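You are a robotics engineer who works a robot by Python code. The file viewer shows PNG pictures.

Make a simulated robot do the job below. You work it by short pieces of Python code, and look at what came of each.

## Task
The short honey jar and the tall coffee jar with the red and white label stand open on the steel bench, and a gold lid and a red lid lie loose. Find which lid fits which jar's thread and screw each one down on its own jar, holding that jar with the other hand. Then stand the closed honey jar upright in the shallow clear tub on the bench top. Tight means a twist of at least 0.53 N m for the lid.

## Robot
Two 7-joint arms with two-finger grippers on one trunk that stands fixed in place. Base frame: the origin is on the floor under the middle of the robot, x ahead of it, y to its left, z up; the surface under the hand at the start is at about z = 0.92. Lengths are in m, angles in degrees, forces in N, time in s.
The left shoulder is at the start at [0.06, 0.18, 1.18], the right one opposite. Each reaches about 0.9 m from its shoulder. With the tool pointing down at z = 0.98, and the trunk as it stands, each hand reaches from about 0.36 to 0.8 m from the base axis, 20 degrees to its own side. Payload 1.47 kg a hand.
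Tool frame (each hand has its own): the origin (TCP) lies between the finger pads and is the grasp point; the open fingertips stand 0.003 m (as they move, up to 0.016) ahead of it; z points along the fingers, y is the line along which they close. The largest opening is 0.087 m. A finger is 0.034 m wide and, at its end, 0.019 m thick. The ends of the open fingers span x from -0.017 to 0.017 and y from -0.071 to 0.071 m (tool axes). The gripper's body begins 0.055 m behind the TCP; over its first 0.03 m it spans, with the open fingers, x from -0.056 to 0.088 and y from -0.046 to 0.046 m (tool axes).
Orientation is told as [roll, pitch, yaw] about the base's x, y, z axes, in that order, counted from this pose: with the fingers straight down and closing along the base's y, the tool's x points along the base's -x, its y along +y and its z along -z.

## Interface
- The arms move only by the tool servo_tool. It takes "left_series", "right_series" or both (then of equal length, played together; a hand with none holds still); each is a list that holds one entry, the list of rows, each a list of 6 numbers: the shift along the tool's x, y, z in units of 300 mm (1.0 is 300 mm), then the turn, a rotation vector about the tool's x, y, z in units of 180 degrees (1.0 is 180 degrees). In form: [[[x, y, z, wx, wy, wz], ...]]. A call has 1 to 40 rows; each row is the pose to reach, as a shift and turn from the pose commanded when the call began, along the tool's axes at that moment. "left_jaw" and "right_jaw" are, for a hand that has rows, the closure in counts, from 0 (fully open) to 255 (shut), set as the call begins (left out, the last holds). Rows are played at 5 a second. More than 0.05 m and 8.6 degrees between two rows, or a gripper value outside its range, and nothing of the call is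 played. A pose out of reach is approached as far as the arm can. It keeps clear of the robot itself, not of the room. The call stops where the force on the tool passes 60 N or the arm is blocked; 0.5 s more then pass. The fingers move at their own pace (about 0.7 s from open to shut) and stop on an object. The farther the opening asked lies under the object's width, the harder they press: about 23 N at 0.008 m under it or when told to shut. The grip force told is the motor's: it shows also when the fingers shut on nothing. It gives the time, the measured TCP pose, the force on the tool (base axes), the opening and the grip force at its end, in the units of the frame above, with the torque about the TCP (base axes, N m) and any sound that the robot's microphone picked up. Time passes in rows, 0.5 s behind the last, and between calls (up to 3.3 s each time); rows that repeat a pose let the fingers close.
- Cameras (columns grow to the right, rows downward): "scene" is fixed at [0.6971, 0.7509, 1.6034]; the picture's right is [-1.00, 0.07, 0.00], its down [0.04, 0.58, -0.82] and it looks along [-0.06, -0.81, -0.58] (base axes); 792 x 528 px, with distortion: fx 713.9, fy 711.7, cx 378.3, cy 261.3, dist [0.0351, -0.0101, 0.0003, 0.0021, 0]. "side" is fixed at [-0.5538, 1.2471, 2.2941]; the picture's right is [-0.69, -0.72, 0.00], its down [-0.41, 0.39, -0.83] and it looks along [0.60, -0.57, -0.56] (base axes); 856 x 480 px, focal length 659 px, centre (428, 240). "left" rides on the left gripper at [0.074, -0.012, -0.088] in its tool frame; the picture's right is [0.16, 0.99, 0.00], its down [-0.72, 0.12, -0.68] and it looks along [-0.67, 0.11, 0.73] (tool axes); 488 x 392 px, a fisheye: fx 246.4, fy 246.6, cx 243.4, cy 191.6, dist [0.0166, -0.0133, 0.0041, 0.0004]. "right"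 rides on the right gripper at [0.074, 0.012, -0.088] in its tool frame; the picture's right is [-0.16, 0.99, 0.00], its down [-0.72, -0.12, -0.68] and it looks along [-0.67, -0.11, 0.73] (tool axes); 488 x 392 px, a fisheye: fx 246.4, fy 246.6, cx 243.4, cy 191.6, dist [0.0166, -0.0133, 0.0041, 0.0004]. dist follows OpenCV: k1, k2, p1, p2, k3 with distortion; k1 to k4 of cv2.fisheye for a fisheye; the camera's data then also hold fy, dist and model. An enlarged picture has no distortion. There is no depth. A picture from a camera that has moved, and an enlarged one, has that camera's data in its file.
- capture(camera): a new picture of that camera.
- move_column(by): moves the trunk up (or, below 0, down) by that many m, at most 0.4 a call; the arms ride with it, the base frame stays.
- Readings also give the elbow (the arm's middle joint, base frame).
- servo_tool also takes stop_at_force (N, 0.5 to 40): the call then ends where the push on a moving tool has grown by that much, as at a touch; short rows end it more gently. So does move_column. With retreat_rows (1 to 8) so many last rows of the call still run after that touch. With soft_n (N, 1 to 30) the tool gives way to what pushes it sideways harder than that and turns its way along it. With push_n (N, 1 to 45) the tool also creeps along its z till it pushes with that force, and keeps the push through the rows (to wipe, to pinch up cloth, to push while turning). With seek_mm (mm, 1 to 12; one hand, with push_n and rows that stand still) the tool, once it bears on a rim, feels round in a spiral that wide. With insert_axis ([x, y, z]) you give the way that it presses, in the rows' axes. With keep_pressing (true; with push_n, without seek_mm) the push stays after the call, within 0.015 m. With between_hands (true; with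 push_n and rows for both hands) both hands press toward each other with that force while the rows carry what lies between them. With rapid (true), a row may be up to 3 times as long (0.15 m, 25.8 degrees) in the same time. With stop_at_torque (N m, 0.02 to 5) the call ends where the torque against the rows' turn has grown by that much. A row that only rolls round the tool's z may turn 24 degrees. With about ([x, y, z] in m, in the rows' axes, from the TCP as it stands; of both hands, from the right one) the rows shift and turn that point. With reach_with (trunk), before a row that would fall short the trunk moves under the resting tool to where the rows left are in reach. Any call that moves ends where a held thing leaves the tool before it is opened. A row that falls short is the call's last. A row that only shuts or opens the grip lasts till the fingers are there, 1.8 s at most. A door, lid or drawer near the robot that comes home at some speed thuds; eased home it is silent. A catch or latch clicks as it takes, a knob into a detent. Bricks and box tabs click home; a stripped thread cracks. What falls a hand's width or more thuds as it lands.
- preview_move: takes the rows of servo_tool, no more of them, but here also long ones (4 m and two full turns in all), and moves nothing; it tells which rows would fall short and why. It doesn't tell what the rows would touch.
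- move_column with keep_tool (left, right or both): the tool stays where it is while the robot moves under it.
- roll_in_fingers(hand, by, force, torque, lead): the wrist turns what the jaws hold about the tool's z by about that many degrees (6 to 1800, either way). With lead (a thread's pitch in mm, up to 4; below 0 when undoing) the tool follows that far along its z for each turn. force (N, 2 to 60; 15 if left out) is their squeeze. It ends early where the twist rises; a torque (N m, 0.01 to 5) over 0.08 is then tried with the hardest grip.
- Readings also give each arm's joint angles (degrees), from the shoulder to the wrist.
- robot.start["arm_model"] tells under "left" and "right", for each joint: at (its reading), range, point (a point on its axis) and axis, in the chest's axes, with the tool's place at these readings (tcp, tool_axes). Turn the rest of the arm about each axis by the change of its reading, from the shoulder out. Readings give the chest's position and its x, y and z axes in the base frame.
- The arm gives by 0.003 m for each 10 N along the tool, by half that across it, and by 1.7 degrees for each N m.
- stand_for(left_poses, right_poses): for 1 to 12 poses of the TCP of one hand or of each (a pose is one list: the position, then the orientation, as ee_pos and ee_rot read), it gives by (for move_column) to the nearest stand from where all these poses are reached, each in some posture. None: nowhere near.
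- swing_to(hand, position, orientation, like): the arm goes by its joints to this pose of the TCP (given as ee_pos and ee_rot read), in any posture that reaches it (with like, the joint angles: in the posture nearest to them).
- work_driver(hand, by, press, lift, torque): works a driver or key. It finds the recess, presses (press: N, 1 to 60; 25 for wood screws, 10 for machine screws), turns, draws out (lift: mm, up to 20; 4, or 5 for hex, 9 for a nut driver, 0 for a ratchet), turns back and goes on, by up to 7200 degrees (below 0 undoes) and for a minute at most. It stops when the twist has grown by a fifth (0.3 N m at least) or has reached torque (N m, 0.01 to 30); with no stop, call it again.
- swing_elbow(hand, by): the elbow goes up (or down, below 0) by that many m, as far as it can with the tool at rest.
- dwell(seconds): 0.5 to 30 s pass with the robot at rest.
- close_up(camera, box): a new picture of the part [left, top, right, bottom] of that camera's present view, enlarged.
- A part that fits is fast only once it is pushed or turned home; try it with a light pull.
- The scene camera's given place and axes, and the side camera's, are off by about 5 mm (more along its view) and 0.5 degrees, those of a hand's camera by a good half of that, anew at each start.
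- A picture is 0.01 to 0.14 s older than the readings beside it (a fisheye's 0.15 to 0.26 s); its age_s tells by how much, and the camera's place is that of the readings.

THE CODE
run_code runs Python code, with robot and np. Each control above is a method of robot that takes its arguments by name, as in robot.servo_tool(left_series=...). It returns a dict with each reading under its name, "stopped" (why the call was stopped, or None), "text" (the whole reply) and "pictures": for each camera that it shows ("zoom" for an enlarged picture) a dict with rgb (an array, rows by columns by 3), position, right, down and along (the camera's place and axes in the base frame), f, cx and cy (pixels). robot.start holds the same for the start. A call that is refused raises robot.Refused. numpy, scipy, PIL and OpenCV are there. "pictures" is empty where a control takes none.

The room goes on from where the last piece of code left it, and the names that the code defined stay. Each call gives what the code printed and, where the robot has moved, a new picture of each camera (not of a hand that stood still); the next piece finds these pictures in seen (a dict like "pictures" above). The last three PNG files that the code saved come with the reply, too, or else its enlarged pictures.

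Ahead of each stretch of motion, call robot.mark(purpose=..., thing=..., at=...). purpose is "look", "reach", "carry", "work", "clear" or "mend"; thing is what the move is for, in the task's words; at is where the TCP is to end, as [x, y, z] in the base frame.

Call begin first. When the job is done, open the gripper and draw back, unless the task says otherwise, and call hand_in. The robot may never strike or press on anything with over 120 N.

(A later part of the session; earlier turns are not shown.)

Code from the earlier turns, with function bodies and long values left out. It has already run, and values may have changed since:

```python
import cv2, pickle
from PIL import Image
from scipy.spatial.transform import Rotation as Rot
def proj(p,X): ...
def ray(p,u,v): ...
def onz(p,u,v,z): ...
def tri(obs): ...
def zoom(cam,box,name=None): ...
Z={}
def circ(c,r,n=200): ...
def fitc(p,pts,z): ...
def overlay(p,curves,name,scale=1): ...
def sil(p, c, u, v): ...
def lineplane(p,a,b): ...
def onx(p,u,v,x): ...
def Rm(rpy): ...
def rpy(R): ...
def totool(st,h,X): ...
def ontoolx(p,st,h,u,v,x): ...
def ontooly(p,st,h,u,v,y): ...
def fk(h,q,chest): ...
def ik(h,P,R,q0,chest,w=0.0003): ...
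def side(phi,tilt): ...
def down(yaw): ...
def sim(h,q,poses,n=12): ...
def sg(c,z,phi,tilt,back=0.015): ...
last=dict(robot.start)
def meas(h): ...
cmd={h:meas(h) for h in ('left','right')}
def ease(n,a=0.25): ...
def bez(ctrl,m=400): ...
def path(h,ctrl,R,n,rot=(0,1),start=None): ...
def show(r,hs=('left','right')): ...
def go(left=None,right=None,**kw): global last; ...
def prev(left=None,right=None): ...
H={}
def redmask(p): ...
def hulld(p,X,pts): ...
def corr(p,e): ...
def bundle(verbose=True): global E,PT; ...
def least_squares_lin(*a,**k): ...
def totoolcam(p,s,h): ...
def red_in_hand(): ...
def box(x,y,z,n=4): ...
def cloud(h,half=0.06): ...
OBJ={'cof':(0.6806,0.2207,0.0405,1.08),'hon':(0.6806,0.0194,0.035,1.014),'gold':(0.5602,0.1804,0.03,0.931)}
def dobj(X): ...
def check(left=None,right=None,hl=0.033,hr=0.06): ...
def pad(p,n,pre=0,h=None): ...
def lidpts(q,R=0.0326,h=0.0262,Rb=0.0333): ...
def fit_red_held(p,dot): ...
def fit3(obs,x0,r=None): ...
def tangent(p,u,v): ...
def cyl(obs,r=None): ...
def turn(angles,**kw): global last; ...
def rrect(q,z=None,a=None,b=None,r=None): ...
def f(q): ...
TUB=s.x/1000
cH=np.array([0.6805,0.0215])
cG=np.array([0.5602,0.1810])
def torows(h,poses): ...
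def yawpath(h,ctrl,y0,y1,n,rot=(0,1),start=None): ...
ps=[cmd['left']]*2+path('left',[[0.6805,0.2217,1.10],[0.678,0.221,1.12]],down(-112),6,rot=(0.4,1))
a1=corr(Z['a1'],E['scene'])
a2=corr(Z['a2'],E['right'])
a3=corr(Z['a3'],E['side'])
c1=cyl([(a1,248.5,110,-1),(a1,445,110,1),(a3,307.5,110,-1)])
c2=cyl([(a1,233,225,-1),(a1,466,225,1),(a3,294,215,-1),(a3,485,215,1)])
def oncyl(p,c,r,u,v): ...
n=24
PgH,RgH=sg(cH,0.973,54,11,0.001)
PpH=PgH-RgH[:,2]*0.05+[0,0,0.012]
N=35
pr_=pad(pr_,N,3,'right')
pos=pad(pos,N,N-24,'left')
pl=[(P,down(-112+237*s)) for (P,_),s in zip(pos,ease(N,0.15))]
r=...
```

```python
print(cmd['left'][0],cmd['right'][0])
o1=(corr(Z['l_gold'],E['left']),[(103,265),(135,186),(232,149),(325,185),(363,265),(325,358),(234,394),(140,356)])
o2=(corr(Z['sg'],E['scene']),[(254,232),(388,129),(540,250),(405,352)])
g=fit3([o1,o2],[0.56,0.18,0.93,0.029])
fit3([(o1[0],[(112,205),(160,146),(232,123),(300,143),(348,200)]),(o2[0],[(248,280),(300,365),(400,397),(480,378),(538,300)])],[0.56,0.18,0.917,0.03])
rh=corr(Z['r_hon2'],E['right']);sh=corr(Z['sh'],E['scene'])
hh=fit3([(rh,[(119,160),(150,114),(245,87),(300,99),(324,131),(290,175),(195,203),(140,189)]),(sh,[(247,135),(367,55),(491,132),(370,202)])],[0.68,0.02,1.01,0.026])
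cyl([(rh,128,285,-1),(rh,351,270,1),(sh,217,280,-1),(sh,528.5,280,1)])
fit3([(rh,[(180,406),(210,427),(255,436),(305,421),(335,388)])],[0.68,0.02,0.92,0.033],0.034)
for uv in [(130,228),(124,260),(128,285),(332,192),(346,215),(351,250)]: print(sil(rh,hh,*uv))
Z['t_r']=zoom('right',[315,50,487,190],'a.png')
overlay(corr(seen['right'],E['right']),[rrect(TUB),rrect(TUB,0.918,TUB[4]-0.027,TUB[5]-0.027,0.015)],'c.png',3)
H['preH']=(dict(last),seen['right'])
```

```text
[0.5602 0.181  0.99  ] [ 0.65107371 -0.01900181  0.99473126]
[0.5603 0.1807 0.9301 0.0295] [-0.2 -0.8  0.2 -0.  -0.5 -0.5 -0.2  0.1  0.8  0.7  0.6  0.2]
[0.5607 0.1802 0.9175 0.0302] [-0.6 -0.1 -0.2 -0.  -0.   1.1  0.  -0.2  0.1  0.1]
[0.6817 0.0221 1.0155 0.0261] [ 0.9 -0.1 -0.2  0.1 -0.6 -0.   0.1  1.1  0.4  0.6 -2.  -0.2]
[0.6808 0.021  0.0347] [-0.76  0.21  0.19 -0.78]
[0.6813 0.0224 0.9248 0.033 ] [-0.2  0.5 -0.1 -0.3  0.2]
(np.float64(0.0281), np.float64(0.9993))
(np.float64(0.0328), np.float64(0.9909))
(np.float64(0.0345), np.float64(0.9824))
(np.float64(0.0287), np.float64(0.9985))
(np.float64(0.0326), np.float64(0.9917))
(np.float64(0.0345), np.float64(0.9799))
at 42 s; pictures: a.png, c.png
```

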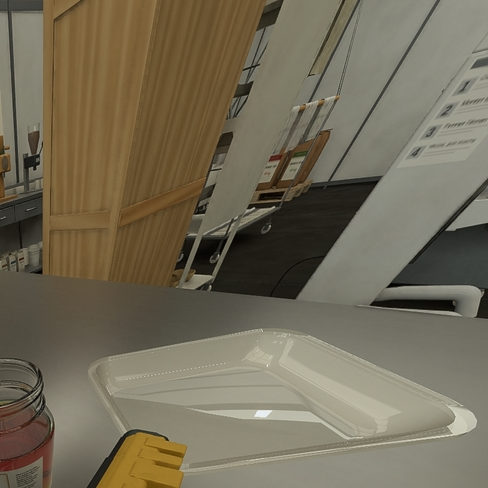

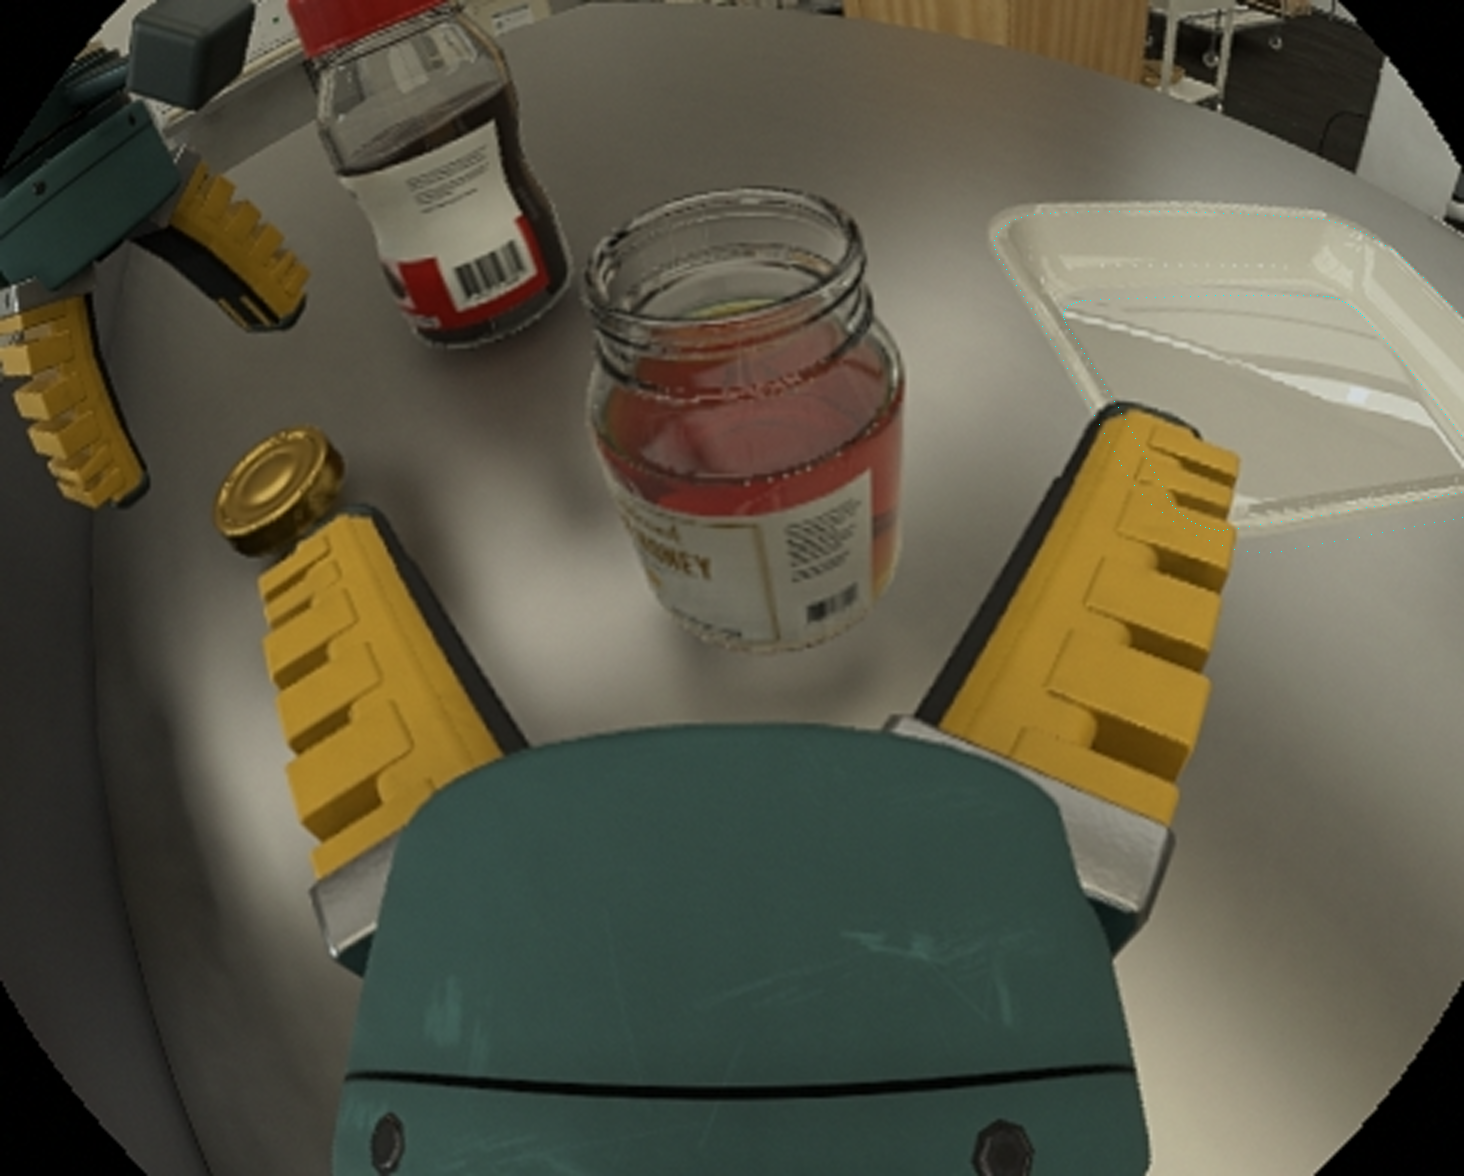

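```python
cH=np.array([0.6812,0.0217]);cG=np.array([0.5604,0.1805])
cmd['left']=(meas('left')[0],Rm([0.3,0,123.4]));cmd['right']=(meas('right')[0],cmd['right'][1])
PgH,RgH=sg(cH,0.972,54,11,0.001)
pl=path('left',[[*cG,0.96],[*cG,0.933]],down(125),8)
pr_=path('right',[PgH-RgH[:,2]*0.02,PgH],RgH,8)
robot.mark(purpose='reach',thing='gold lid and honey jar',at=[float(cG[0]),float(cG[1]),0.933])
r=go(pl,pr_)
if r['stopped'] is None and np.linalg.norm(r['right_wrist_force'])<3 and np.linalg.norm(r['left_wrist_force'])<3:
    r=go([cmd['left']]*2,[cmd['right']]*2,left_jaw=255,right_jaw=255)
print(PgH)
Z['gold_held0']=red_in_hand()
Z['b1']=zoom('scene',[390,390,522,478],'a.png')
Z['b2']=zoom('scene',[290,240,470,375],'b.png')
```

```text
t 44.3 stopped: None chest [0.0296, -0.0001, 1.179]
left ee_pos=[0.5607, 0.1815, 0.9336] ee_rot=[0.0, 0.2, 124.8] wrist_force=[0.0, -0.1, 1.9] moment=[0.03, 0.05, -0.03] opening=0.0644 grip_force=3.8 joint angles=[-14.4, 50.2, -22.7, 101.2, -5.2, 30.8, 128.8] elbow=[0.3561, 0.1924, 1.3944]
right ee_pos=[0.6829, 0.0219, 0.9728] ee_rot=[0.8, 78.9, -125.5] wrist_force=[-0.7, 0.0, -0.2] moment=[0.02, 0.03, -0.01] opening=0.0871 grip_force=0.1 joint angles=[26.5, 72.7, 35.2, 92.1, 104.5, 25.7, -5.5] elbow=[0.3882, -0.34, 1.2048]
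left joints allow a turn about the tool's z of [350.0, -90.0]
right joints allow a turn about the tool's z of [260.0, -230.0]
t 46.1 stopped: None chest [0.0294, 0.0001, 1.1792]
left ee_pos=[0.5601, 0.1812, 0.9349] ee_rot=[0.0, 0.1, 124.8] wrist_force=[-0.8, 1.3, 7.4] moment=[-0.02, 0.09, 0.0] opening=0.0531 grip_force=22.1 joint angles=[-14.7, 50.1, -22.9, 101.1, -5.2, 31.1, 128.8] elbow=[0.3535, 0.1915, 1.3991]
right ee_pos=[0.6824, 0.0218, 0.9732] ee_rot=[0.2, 79.2, -126.1] wrist_force=[1.4, 1.0, 3.4] moment=[-0.19, -0.15, 0.02] opening=0.0691 grip_force=20.5 joint angles=[26.6, 72.7, 35.3, 92.2, 104.4, 25.8, -5.3] elbow=[0.3882, -0.34, 1.2048]
left_mean force [-0.36, 0.7, 5.42]
right_mean force [0.43, 0.11, 1.14]
left joints allow a turn about the tool's z of [350.0, -90.0]
right joints allow a turn about the tool's z of [260.0, -230.0]
[0.68062301 0.02090585 0.97219081]
at 46 s; pictures: scene, right, left, side, c.png, a.png, b.png
```

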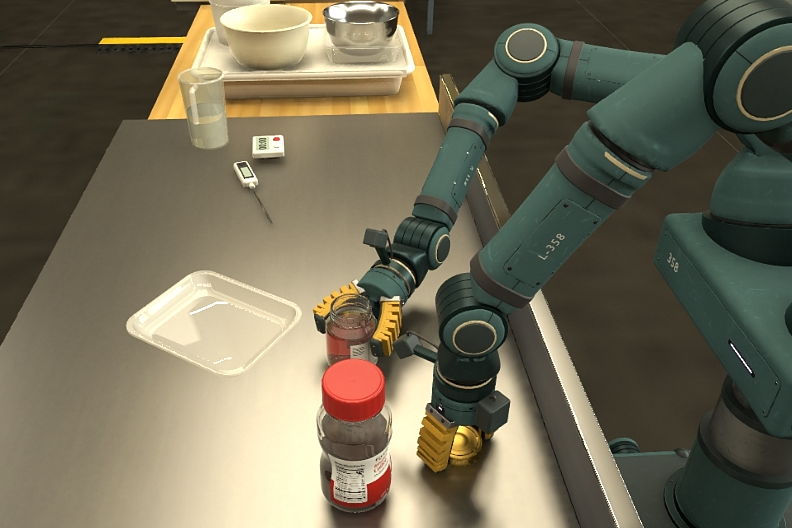

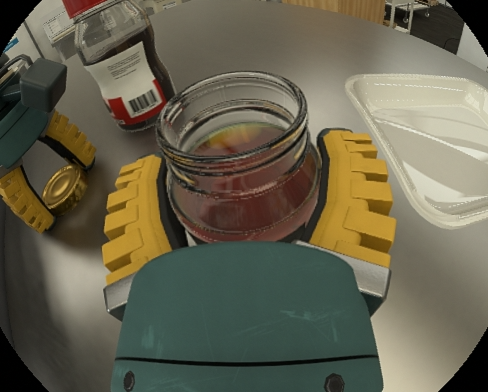

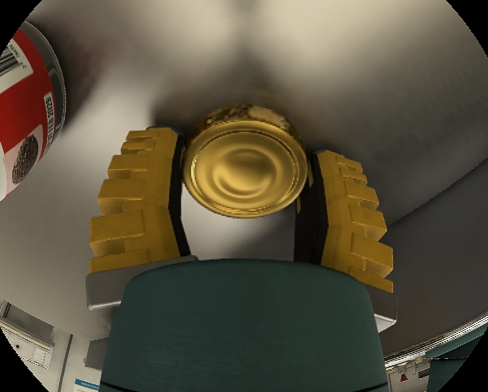

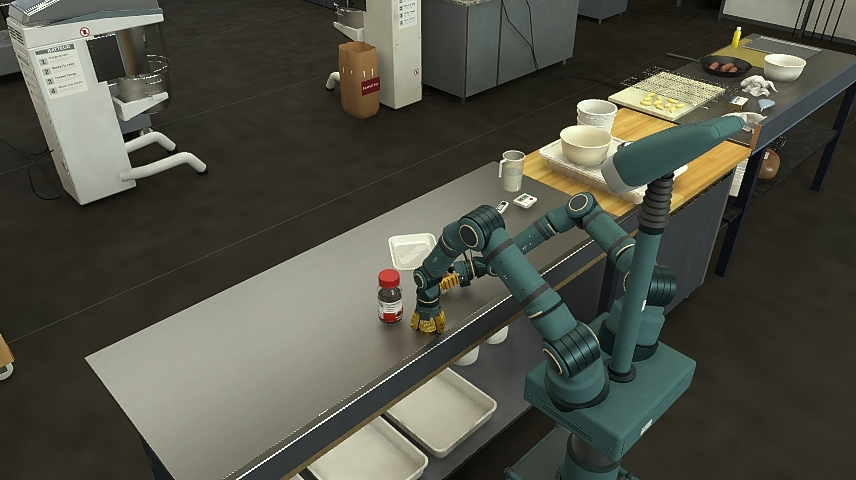

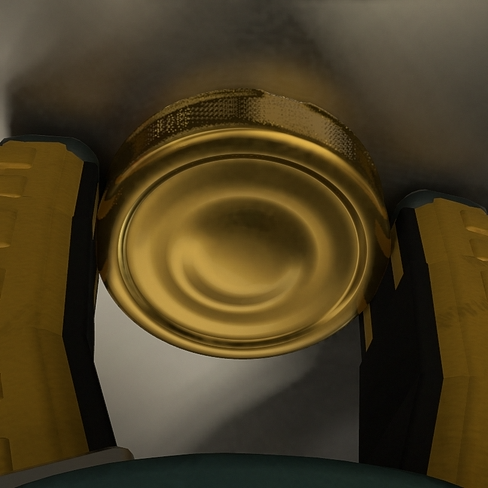

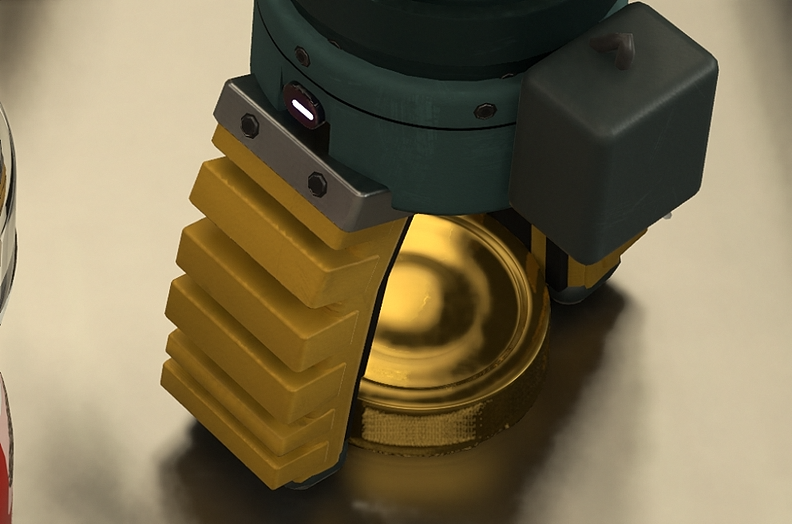

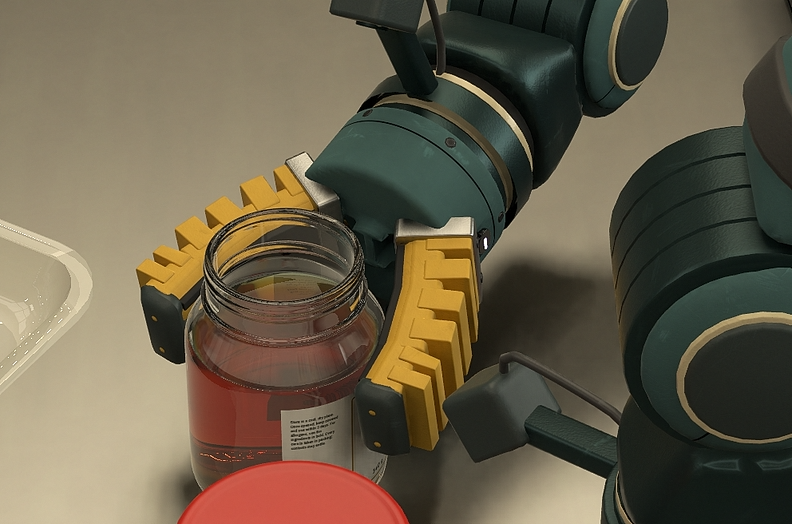

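```python
Z['r_hon3']=zoom('right',[140,50,340,250],'a.png');H['gripH']=(dict(last),seen['right'])
b2=corr(Z['b2'],E['scene'])
print(fitc(b2,[(203,260),(283,208),(364,258),(285,307)],1.0155),fitc(sh,[(247,135),(367,55),(491,132),(370,202)],1.0155))
rg=corr(seen['right'],E['right'])
print(fitc(rg,[(157,128),(180,93),(245,71),(290,81),(307,108),(280,142),(215,163),(172,152)],1.0155))
OBJ.pop('gold')
cmd['left']=(cmd['left'][0]+[0.0002,0.0007,0],Rm([0,0.1,124.9]))
pl=path('left',[[0.56,0.18,1.04],[0.64,0.07,1.085],[0.682,0.022,1.05]],down(125),15)
check(pl,None,hl=0.03);prev(pl)
```

```text
(array([0.6813, 0.0223, 0.0269]), np.float64(0.0003)) (array([0.6805, 0.0228, 0.0263]), np.float64(0.0006))
(array([0.6819, 0.0192, 0.0253]), np.float64(0.0004))
{'l_cof': (0.039, 3), 'l_hon': (0.022, 14), 'l_bench': (0.008, 0), 'l_up': (0.063, 0), 'LR': (0.015, 13)} {'left': [-25.0, 63.0, -20.0, 59.0, -2.0, 65.0, 140.0], 'right': [27.0, 73.0, 35.0, 92.0, 103.0, 26.0, -4.0]}
left max step 0.0229 0.0
every row is in reach
at 46 s; pictures: scene, side, a.png
```

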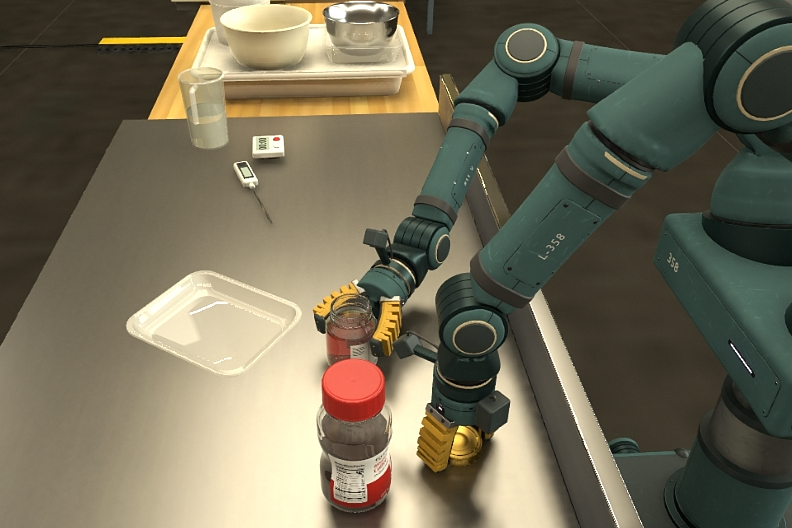

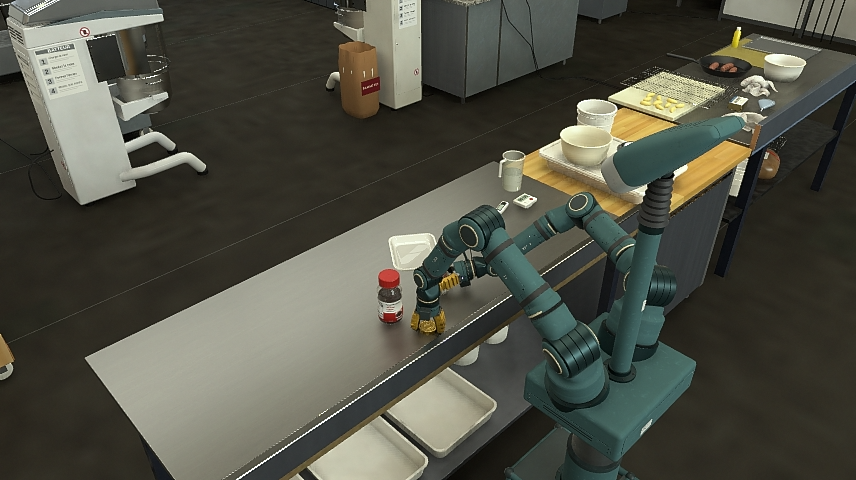

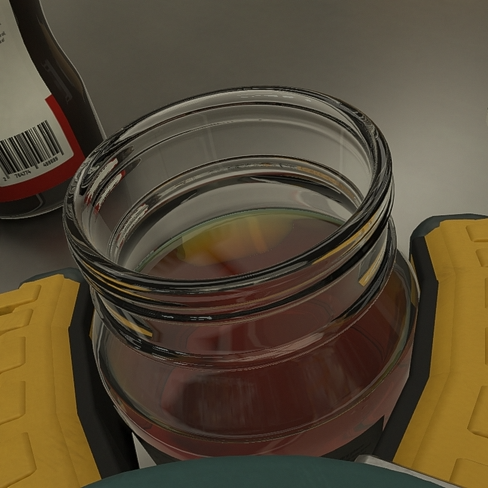

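```python
pl=path('left',[[0.56,0.18,1.04],[0.655,0.07,1.085],[0.6818,0.0218,1.05]],down(125),15)
robot.mark(purpose='carry',thing='gold lid',at=[0.6815,0.0218,1.022])
r=go(pl)
Z['c1']=zoom('scene',[290,250,422,338],'a.png')
Z['c2']=zoom('right',[120,0,340,200])
Z['c3']=zoom('left',[150,55,340,245])
Z['gold_held1']=red_in_hand()
Image.fromarray(np.hstack([Z['c2']['rgb'],Z['c3']['rgb'],np.hstack([Z['gold_held0']['rgb'][:,:244],Z['gold_held1']['rgb'][:,244:]])])).save('c.png')
Z['c4']=zoom('side',[398,238,478,283],'b.png')
```

```text
t 48.5 stopped: stopped in row 8 (left hand): the held thing left the tool; the commanded pose is now the measured one chest [0.0299, 0.0002, 1.1788]
left ee_pos=[0.6023, 0.125, 1.0396] ee_rot=[0.0, 0.0, 124.9] wrist_force=[-0.4, 0.2, -0.9] moment=[-0.03, 0.02, -0.02] opening=0.0 grip_force=13.0 joint angles=[-22.5, 46.1, -22.6, 90.1, -5.1, 48.4, 134.4] elbow=[0.329, 0.1719, 1.4244]
right ee_pos=[0.6817, 0.0209, 0.9737] ee_rot=[2.0, 78.9, -124.3] wrist_force=[0.5, 0.1, 1.4] moment=[-0.11, -0.04, 0.01] opening=0.0691 grip_force=20.3 joint angles=[26.4, 72.5, 35.2, 92.4, 105.2, 25.8, -6.2] elbow=[0.3896, -0.3364, 1.206]
left joints allow a turn about the tool's z of [340.0, -80.0]
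stopped in row 8 (left hand) the held thing left the tool; the commanded pose is now the measured one
at 48 s; pictures: scene, left, side, a.png, c.png, b.png
```

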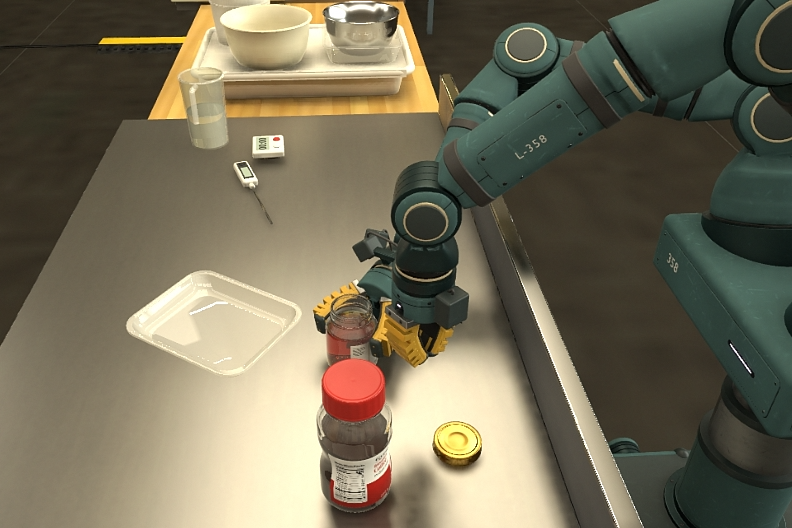

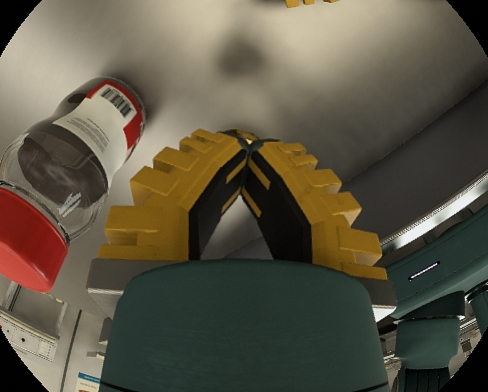

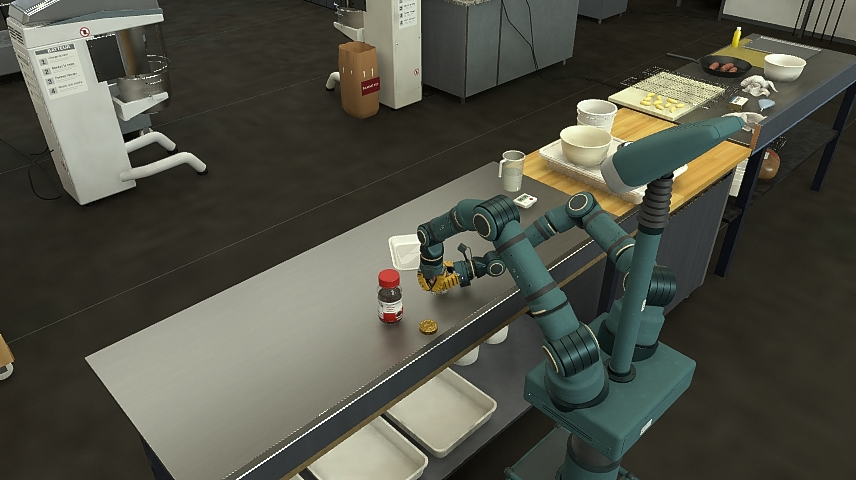

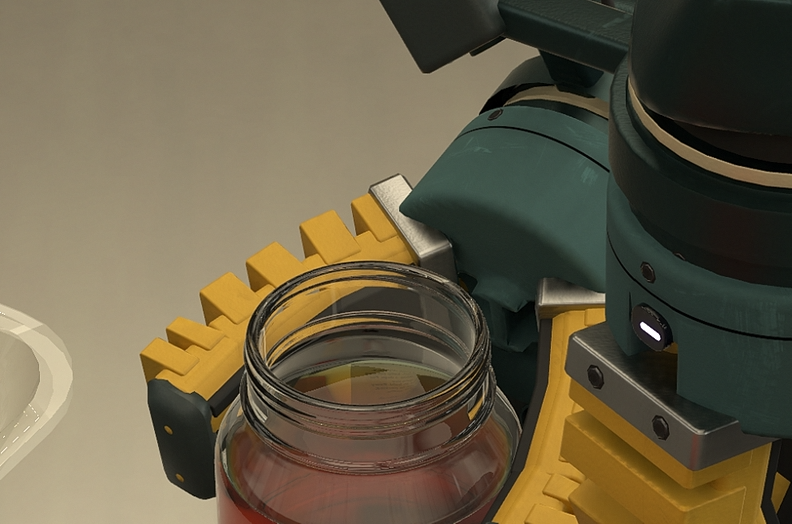

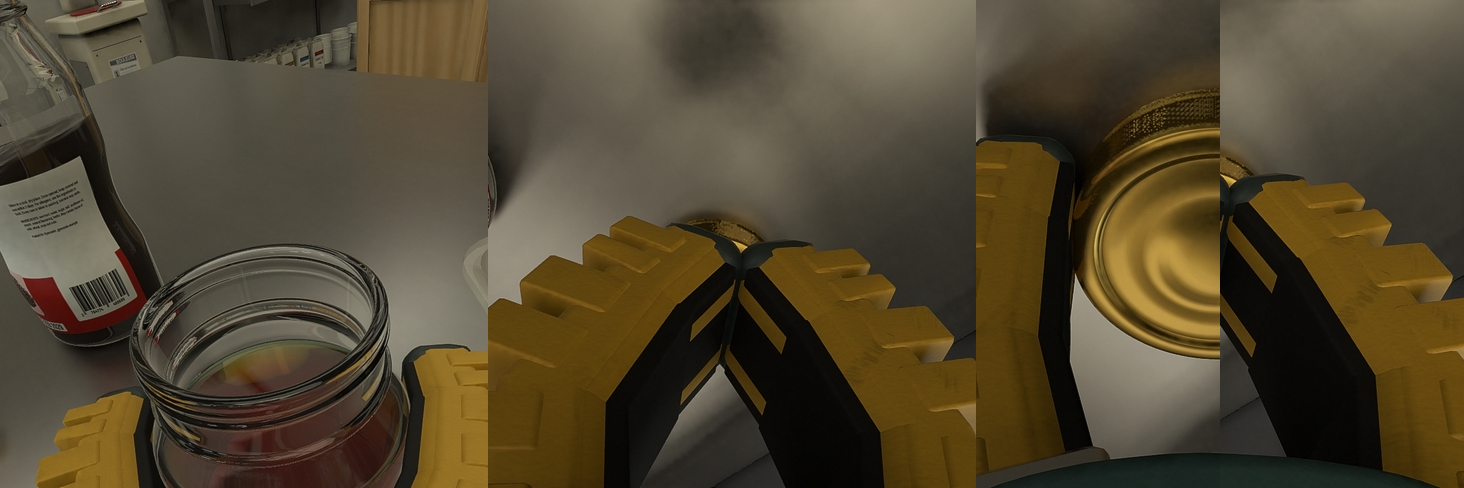

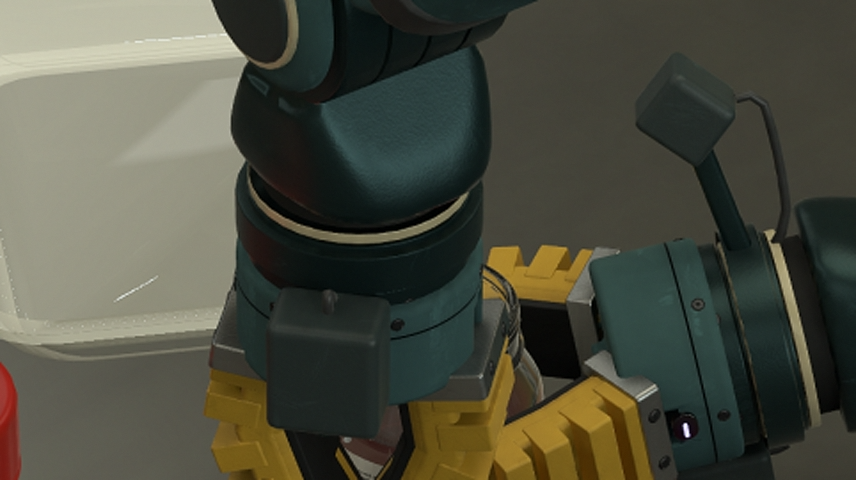

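```python
def tx(p,u,v,x=0.017):
    d=ray(p,u,v);o=p['position'];return ((o+d*(x-o[0])/d[0])*1000).round(1)[1:].tolist()
g0=Z['gold_held0'];r0=Z['red_held0']
print('gold  yellow/black edge L',[tx(g0,*uv) for uv in [(85,160),(76,200),(63,335),(92,448)]],'R',[tx(g0,*uv) for uv in [(415,208),(428,262),(442,375),(428,470)]])
print('gold inner L',[tx(g0,*uv) for uv in [(99,170),(97,260),(95,362),(116,445)]])
print('red  yellow/black edge L',[tx(r0,*uv) for uv in [(68,165),(40,218),(41,338),(83,445)]],'R',[tx(r0,*uv) for uv in [(430,217),(458,272),(462,383),(437,470)]])
print('red inner L',[tx(r0,*uv) for uv in [(85,175),(62,235),(66,330),(105,440)]])
g1=Z['gold_held1'];print('shut',[tx(g1,*uv) for uv in [(727,260),(660,320),(607,400),(605,480)]])
Image.fromarray(np.clip(np.hstack([cv2.resize(g0['rgb'],None,fx=1.6,fy=1.6),cv2.resize(r0['rgb'],None,fx=1.6,fy=1.6)]).astype(float)**0.7*6.5,0,255).astype(np.uint8)).save('a.png')
Z['sg2']=zoom('scene',[392,400,524,488],'b.png')
Image.fromarray(cv2.resize(H['gripH'][1]['rgb'][90:250,0:130],None,fx=6,fy=6,interpolation=cv2.INTER_CUBIC)).save('c.png')
print(r['text'])
```

```text
gold  yellow/black edge L [[-31.4, 2.6], [-30.4, -10.0], [-25.9, -39.2], [-19.4, -54.6]] R [[30.1, 2.1], [28.5, -14.2], [24.1, -39.0], [18.4, -53.6]]
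gold inner L [[-28.5, -0.1], [-24.4, -24.1], [-21.2, -42.9], [-16.9, -54.0]]
red  yellow/black edge L [[-33.7, 3.2], [-34.4, -13.1], [-28.2, -37.5], [-20.2, -51.9]] R [[33.4, 2.7], [34.3, -13.2], [27.5, -37.6], [20.1, -51.2]]
red inner L [[-30.3, 0.7], [-30.3, -16.6], [-25.6, -35.7], [-18.0, -51.1]]
shut [[92.7, -0.2], [65.9, -20.8], [46.9, -38.9], [40.2, -51.3]]
time: 48.5
left_ee_pos: [0.6023, 0.125, 1.0396]
left_ee_rot: [0.0, 0.0, 124.9]
left_wrist_force: [-0.4, 0.2, -0.9]
left_moment: [-0.03, 0.02, -0.02]
left_opening: 0.0
left_grip_force: 13.0
left_joint angles: [-22.5, 46.1, -22.6, 90.1, -5.1, 48.4, 134.4]
left_elbow: [0.329, 0.1719, 1.4244]
right_ee_pos: [0.6817, 0.0209, 0.9737]
right_ee_rot: [2.0, 78.9, -124.3]
right_wrist_force: [0.5, 0.1, 1.4]
right_moment: [-0.11, -0.04, 0.01]
right_opening: 0.0691
right_grip_force: 20.3
right_joint angles: [26.4, 72.5, 35.2, 92.4, 105.2, 25.8, -6.2]
right_elbow: [0.3896, -0.3364, 1.206]
left joints allow a turn about the tool's z of: [340.0, -80.0]
trunk travel left (down, up): [-0.179, 0.051]
chest position: [0.0299, 0.0002, 1.1788]
chest axes: [[1.0, 0.0, 0.0001], [0.0, 1.0, -0.0001], [-0.0001, 0.0001, 1.0]]
stopped in row 8 (left hand): the held thing left the tool; the commanded pose is now the measured one
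at 48 s; pictures: a.png, b.png, c.png
```

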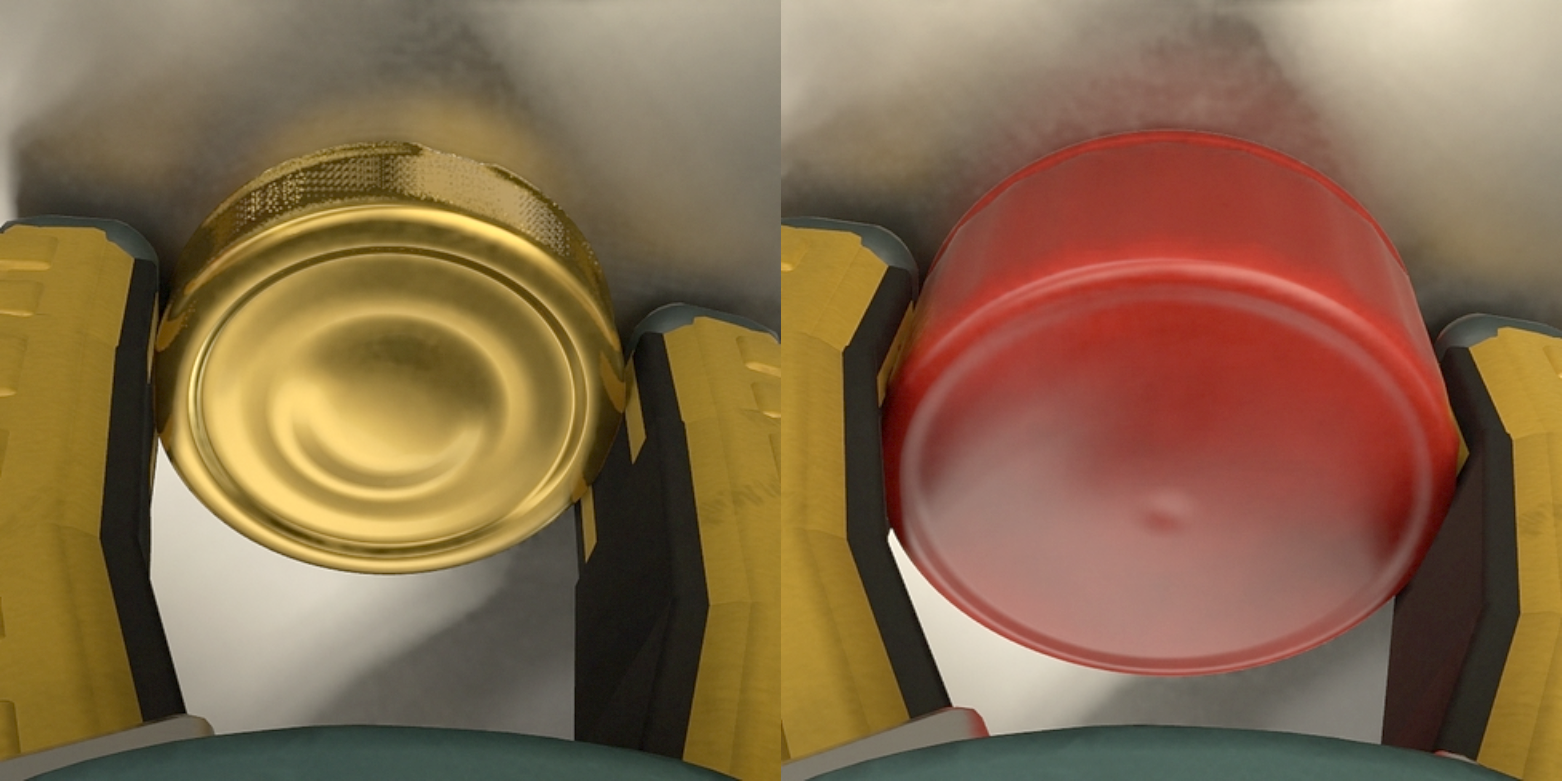

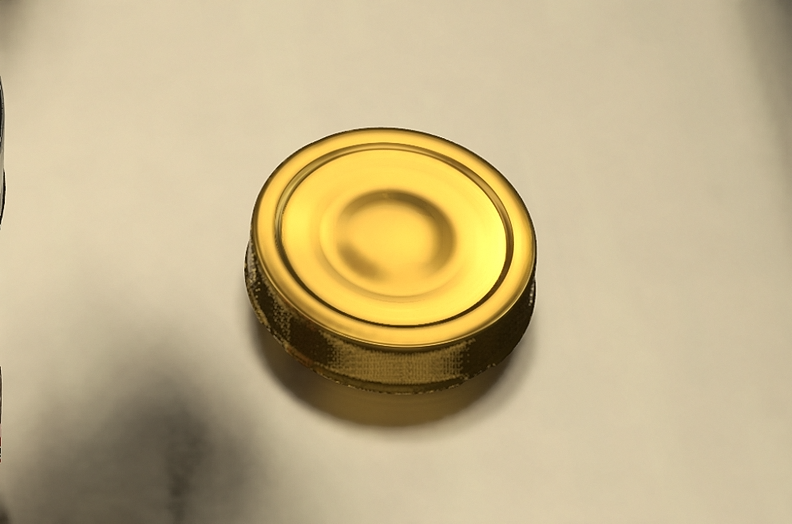

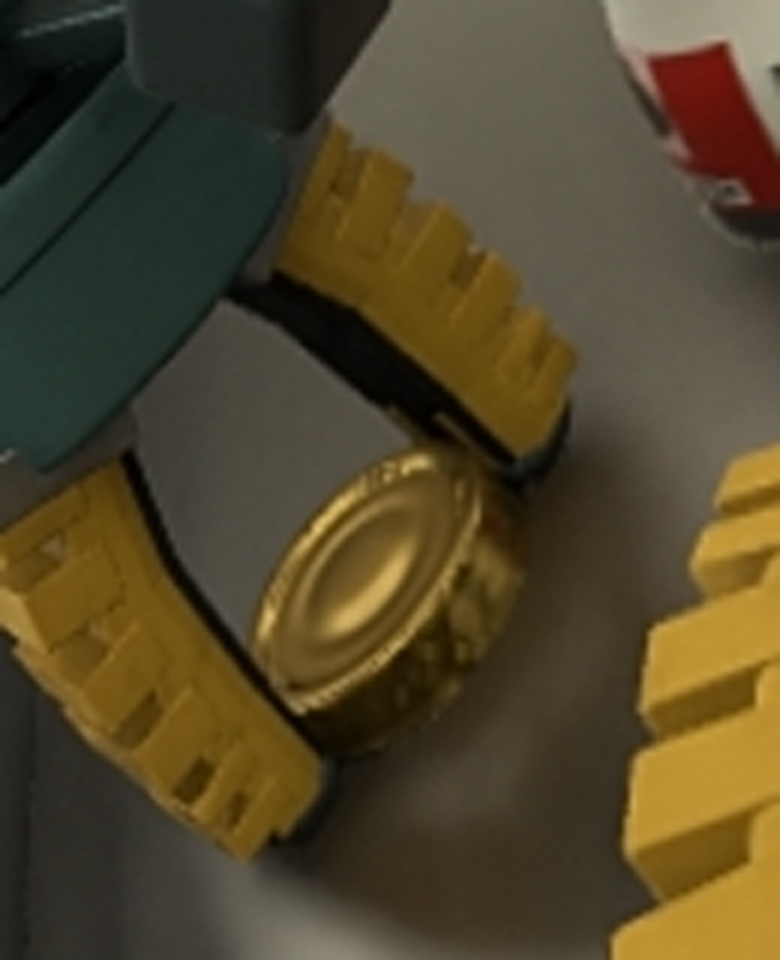

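```python
sG=H['gripH'][0];b1=corr(Z['b1'],E['scene'])
for uv in [(341,457),(275,490),(338,476),(300,490),(347,450),(385,275)]: print(uv,ontoolx(b1,sG,'left',*uv,-0.017))
print('lid top',fitc(b1,[(362,405),(420,413),(490,393),(535,352),(548,310)],0.930),'bottom',fitc(b1,[(360,452),(420,456),(490,437),(535,395),(549,350)],0.917))
# same finger corners by two views
rg=corr(H['gripH'][1],E['right'])
for a,b in [((160,385),(246/6,90+862/6))]:
    X,e=tri([(b1,*a),(rg,b[0]-0.42,b[1]-0.42)]);print(X,totool(sG,'left',X),e)
for uv in [(246,862),(322,768),(325,808),(335,770),(275,845),(510,465),(535,482)]: print(uv,ontoolx(rg,sG,'left',uv[0]/6-.42,90+uv[1]/6-.42,0.017))
a2=corr(Z['d_hov2'],E['side'])
Z['tip']=zoom('scene',[375,305,465,375],'a.png');Z['tip2']=zoom('side',[405,262,465,302],'b.png')
overlay(rg,[circ([0.5607,0.1803,0.917],0.03),circ([0.5607,0.1803,0.930],0.029)],'c.png',6)
im=np.array(Image.open('c.png'))[700:1500,0:780];Image.fromarray(im).save('c.png')
```

```text
(341, 457) [-0.017  -0.0344  0.0109]
(275, 490) [-0.017  -0.0523  0.0069]
(338, 476) [-0.017  -0.0348  0.0164]
(300, 490) [-0.017  -0.0453  0.0124]
(347, 450) [-0.017  -0.0329  0.01  ]
(385, 275) [-0.017  -0.0267 -0.0365]
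lid top (array([0.5622, 0.1797, 0.0301]), np.float64(0.0003)) bottom (array([0.5624, 0.1782, 0.032 ]), np.float64(0.0001))
[0.56802934 0.15687702 0.91274639] [0.02445948 0.00737029 0.02219633] [np.float64(0.04643663324659876), np.float64(0.046436633246598795)]
(246, 862) [0.017  0.0492 0.0029]
(322, 768) [0.017  0.0296 0.0066]
(325, 808) [0.017  0.0345 0.011 ]
(335, 770) [0.017  0.0285 0.009 ]
(275, 845) [0.017  0.0442 0.0061]
(510, 465) [ 0.017  -0.0304  0.0051]
(535, 482) [ 0.017  -0.0319  0.0114]
at 48 s; pictures: a.png, b.png, c.png
```

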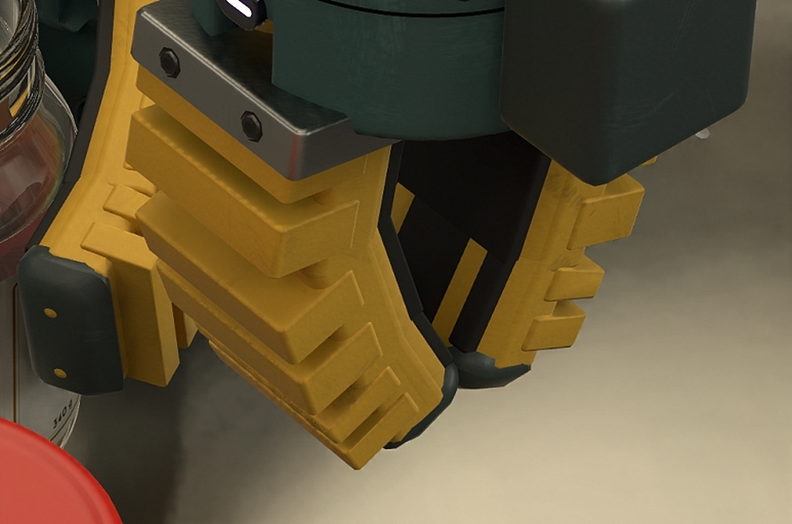

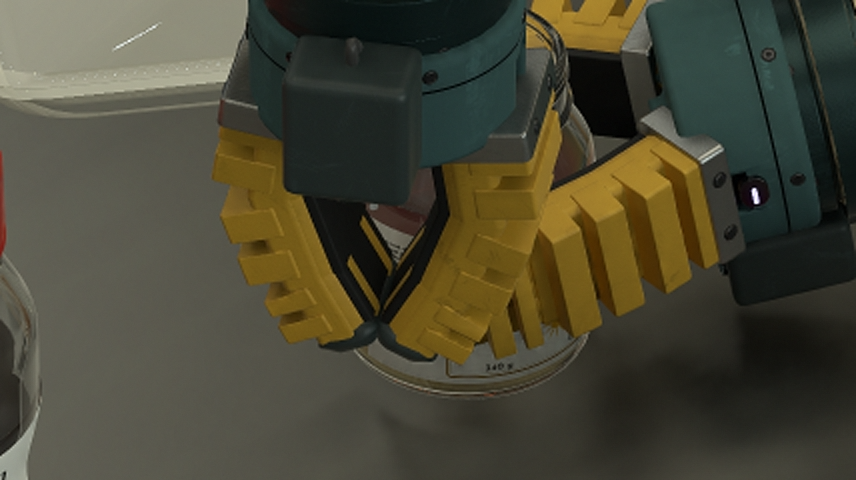

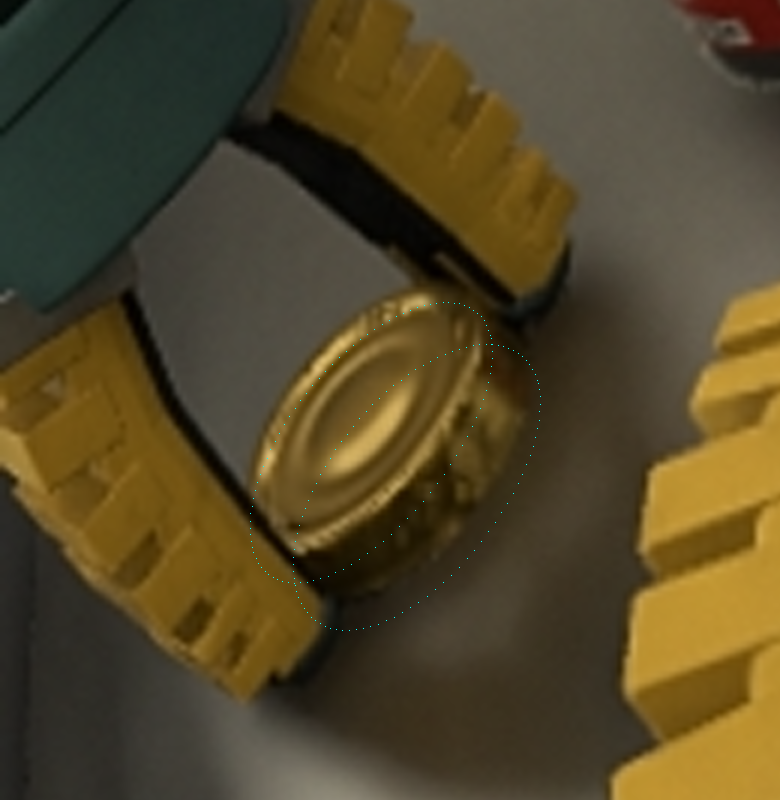

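```python
def mirror(p):
    q=dict(p);M=np.array([-1,1,1])
    for k in ('position','right','down','along'): q[k]=p[k]*M
    return q
def anchor(p,obs):
    q=dict(p);dl=[]
    for X,u,v in obs:
        d=ray(p,u,v);w=np.array(X)-p['position'];dl.append(w-d*(w@d))
    print('shift',(np.array(dl)*1000).round(1).tolist());return q
tb=totoolcam(b1,sG,'left')
anchor(tb,[([0,-0.0358,-0.0881],302,56),([-0.0307,-0.0184,-0.0881],485,110)])
for a,b in [((341,457),(85,160)),((380,280),(63,335))]:
    X,e=tri([(mirror(tb),*a),(g0,*b)]);print('gold',(X*1000).round(1),np.round(e,4))
tt=totoolcam(corr(Z['tip'],E['scene']),last,'left')
for a,b in [((443,370),(239,260)),((411,320),(172,320)),((379,225),(119,400))]:
    X,e=tri([(mirror(tt),*a),(g1,*b)]);print('shut',(X*1000).round(1),np.round(e,4))
top=[(99,250),(135,165),(240,127),(340,160),(389,245),(345,325),(240,359),(135,322)]
bot=[(125,140),(175,103),(240,88),(310,104),(368,155)]
fit3([(g0,top)],[0,0,0.004,0.029],0.0292);fit3([(g0,bot)],[0,0,0.016,0.03],0.03)
fit3([(g0,top),(tb,[(362,405),(420,413),(490,393),(535,352),(548,310)])],[0,0,0.004,0.029])
fit3([(g0,bot),(tb,[(360,452),(420,456),(490,437),(535,395),(549,350)])],[0,0,0.016,0.029])
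print(fitc(corr(Z['sg2'],E['scene']),[(250.5,230),(385,127),(537,248),(402,349)],0.930),fitc(corr(Z['sg'],E['scene']),[(254,232),(388,129),(540,250),(405,352)],0.930))
```

```text
shift [[-0.1, 0.2, -0.1], [-0.1, 0.5, -0.3]]
gold [ 14.1 -33.3  11.6] [0.0022 0.0022]
gold [ 15.7 -27.  -36.2] [0.0014 0.0014]
shut [ 6.1 -1.2  6.2] [0.0073 0.0073]
shut [ 13.6 -14.2 -18.7] [0.008 0.008]
shut [ 14.2 -19.8 -38.2] [0.0054 0.0054]
[-0.0006 -0.0001  0.0008  0.029 ] [ 0.5 -0.2 -0.4  0.4 -0.  -0.  -0.2 -0.1]
[ 0.0004 -0.0005  0.0128  0.03  ] [-0.   0.1 -0.1  0.1 -0. ]
[-0.0007 -0.0009  0.0017  0.0291] [ 1.   0.6  0.   0.1 -1.1 -1.  -0.8 -0.2 -1.6 -1.2  0.2  1.1  1.5]
[-0.0002 -0.0007  0.0166  0.0294] [-0.2  0.5  0.4  0.2 -0.9 -1.1 -0.1  0.4  0.5 -0. ]
(array([0.5608, 0.1802, 0.0289]), np.float64(0.0)) (array([0.5603, 0.1808, 0.0289]), np.float64(0.0))
at 48 s; pictures: none, as the robot has not moved
```

```python
cG=np.array([0.5606,0.1803])
robot.mark(purpose='mend',thing='gold lid',at=[float(cG[0]),float(cG[1]),0.935])
pl=path('left',[[0.565,0.175,1.02],[*cG,0.98],[*cG,0.9348]],down(125),13)
r=go(pl,left_jaw=75)
Z['gold_pre']=red_in_hand()
if r['stopped'] is None and np.linalg.norm(r['left_wrist_force'])<4:
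    r=go([cmd['left']]*2,left_jaw=108)
Z['gold_held2']=red_in_hand()
def strip(ps,name='c.png'): Image.fromarray(np.clip(np.hstack([p['rgb'] for p in ps]).astype(float)**0.7*6,0,255).astype(np.uint8)).save(name)
strip([Z['gold_pre'],Z['gold_held2'],Z['gold_held0']])
```

```text
t 51.4 stopped: None chest [0.0299, 0.0002, 1.1788]
left ee_pos=[0.5617, 0.1804, 0.933] ee_rot=[-0.1, 0.0, 124.9] wrist_force=[-0.1, -0.4, 2.4] moment=[0.02, -0.06, 0.03] opening=0.0632 grip_force=2.8 joint angles=[-14.9, 50.4, -23.2, 100.8, -4.7, 31.2, 128.6] elbow=[0.3556, 0.1877, 1.3947]
right ee_pos=[0.6818, 0.0208, 0.9737] ee_rot=[2.2, 78.9, -124.4] wrist_force=[-0.1, 0.0, -0.1] moment=[-0.02, -0.01, 0.01] opening=0.0691 grip_force=20.1 joint angles=[26.4, 72.5, 35.2, 92.4, 105.2, 25.8, -6.2] elbow=[0.3896, -0.3364, 1.206]
left joints allow a turn about the tool's z of [350.0, -90.0]
t 53.5 stopped: None chest [0.0298, 0.0001, 1.1788]
left ee_pos=[0.5615, 0.1808, 0.9351] ee_rot=[-0.1, 0.0, 124.9] wrist_force=[-0.6, 0.3, 4.1] moment=[-0.01, 0.02, -0.03] opening=0.0538 grip_force=8.3 joint angles=[-14.9, 50.2, -23.2, 100.8, -4.7, 31.3, 128.5] elbow=[0.3547, 0.1916, 1.3951]
right ee_pos=[0.6816, 0.0208, 0.9737] ee_rot=[2.1, 78.9, -124.2] wrist_force=[-0.3, 0.5, -0.5] moment=[-0.11, -0.03, -0.01] opening=0.0691 grip_force=20.8 joint angles=[26.4, 72.5, 35.2, 92.4, 105.1, 25.8, -6.2] elbow=[0.3896, -0.3364, 1.206]
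left_mean force [-0.3, 0.58, 4.78]
right_mean force [0.15, 0.12, -0.23]
left joints allow a turn about the tool's z of [350.0, -90.0]
at 54 s; pictures: scene, left, side, c.png
```

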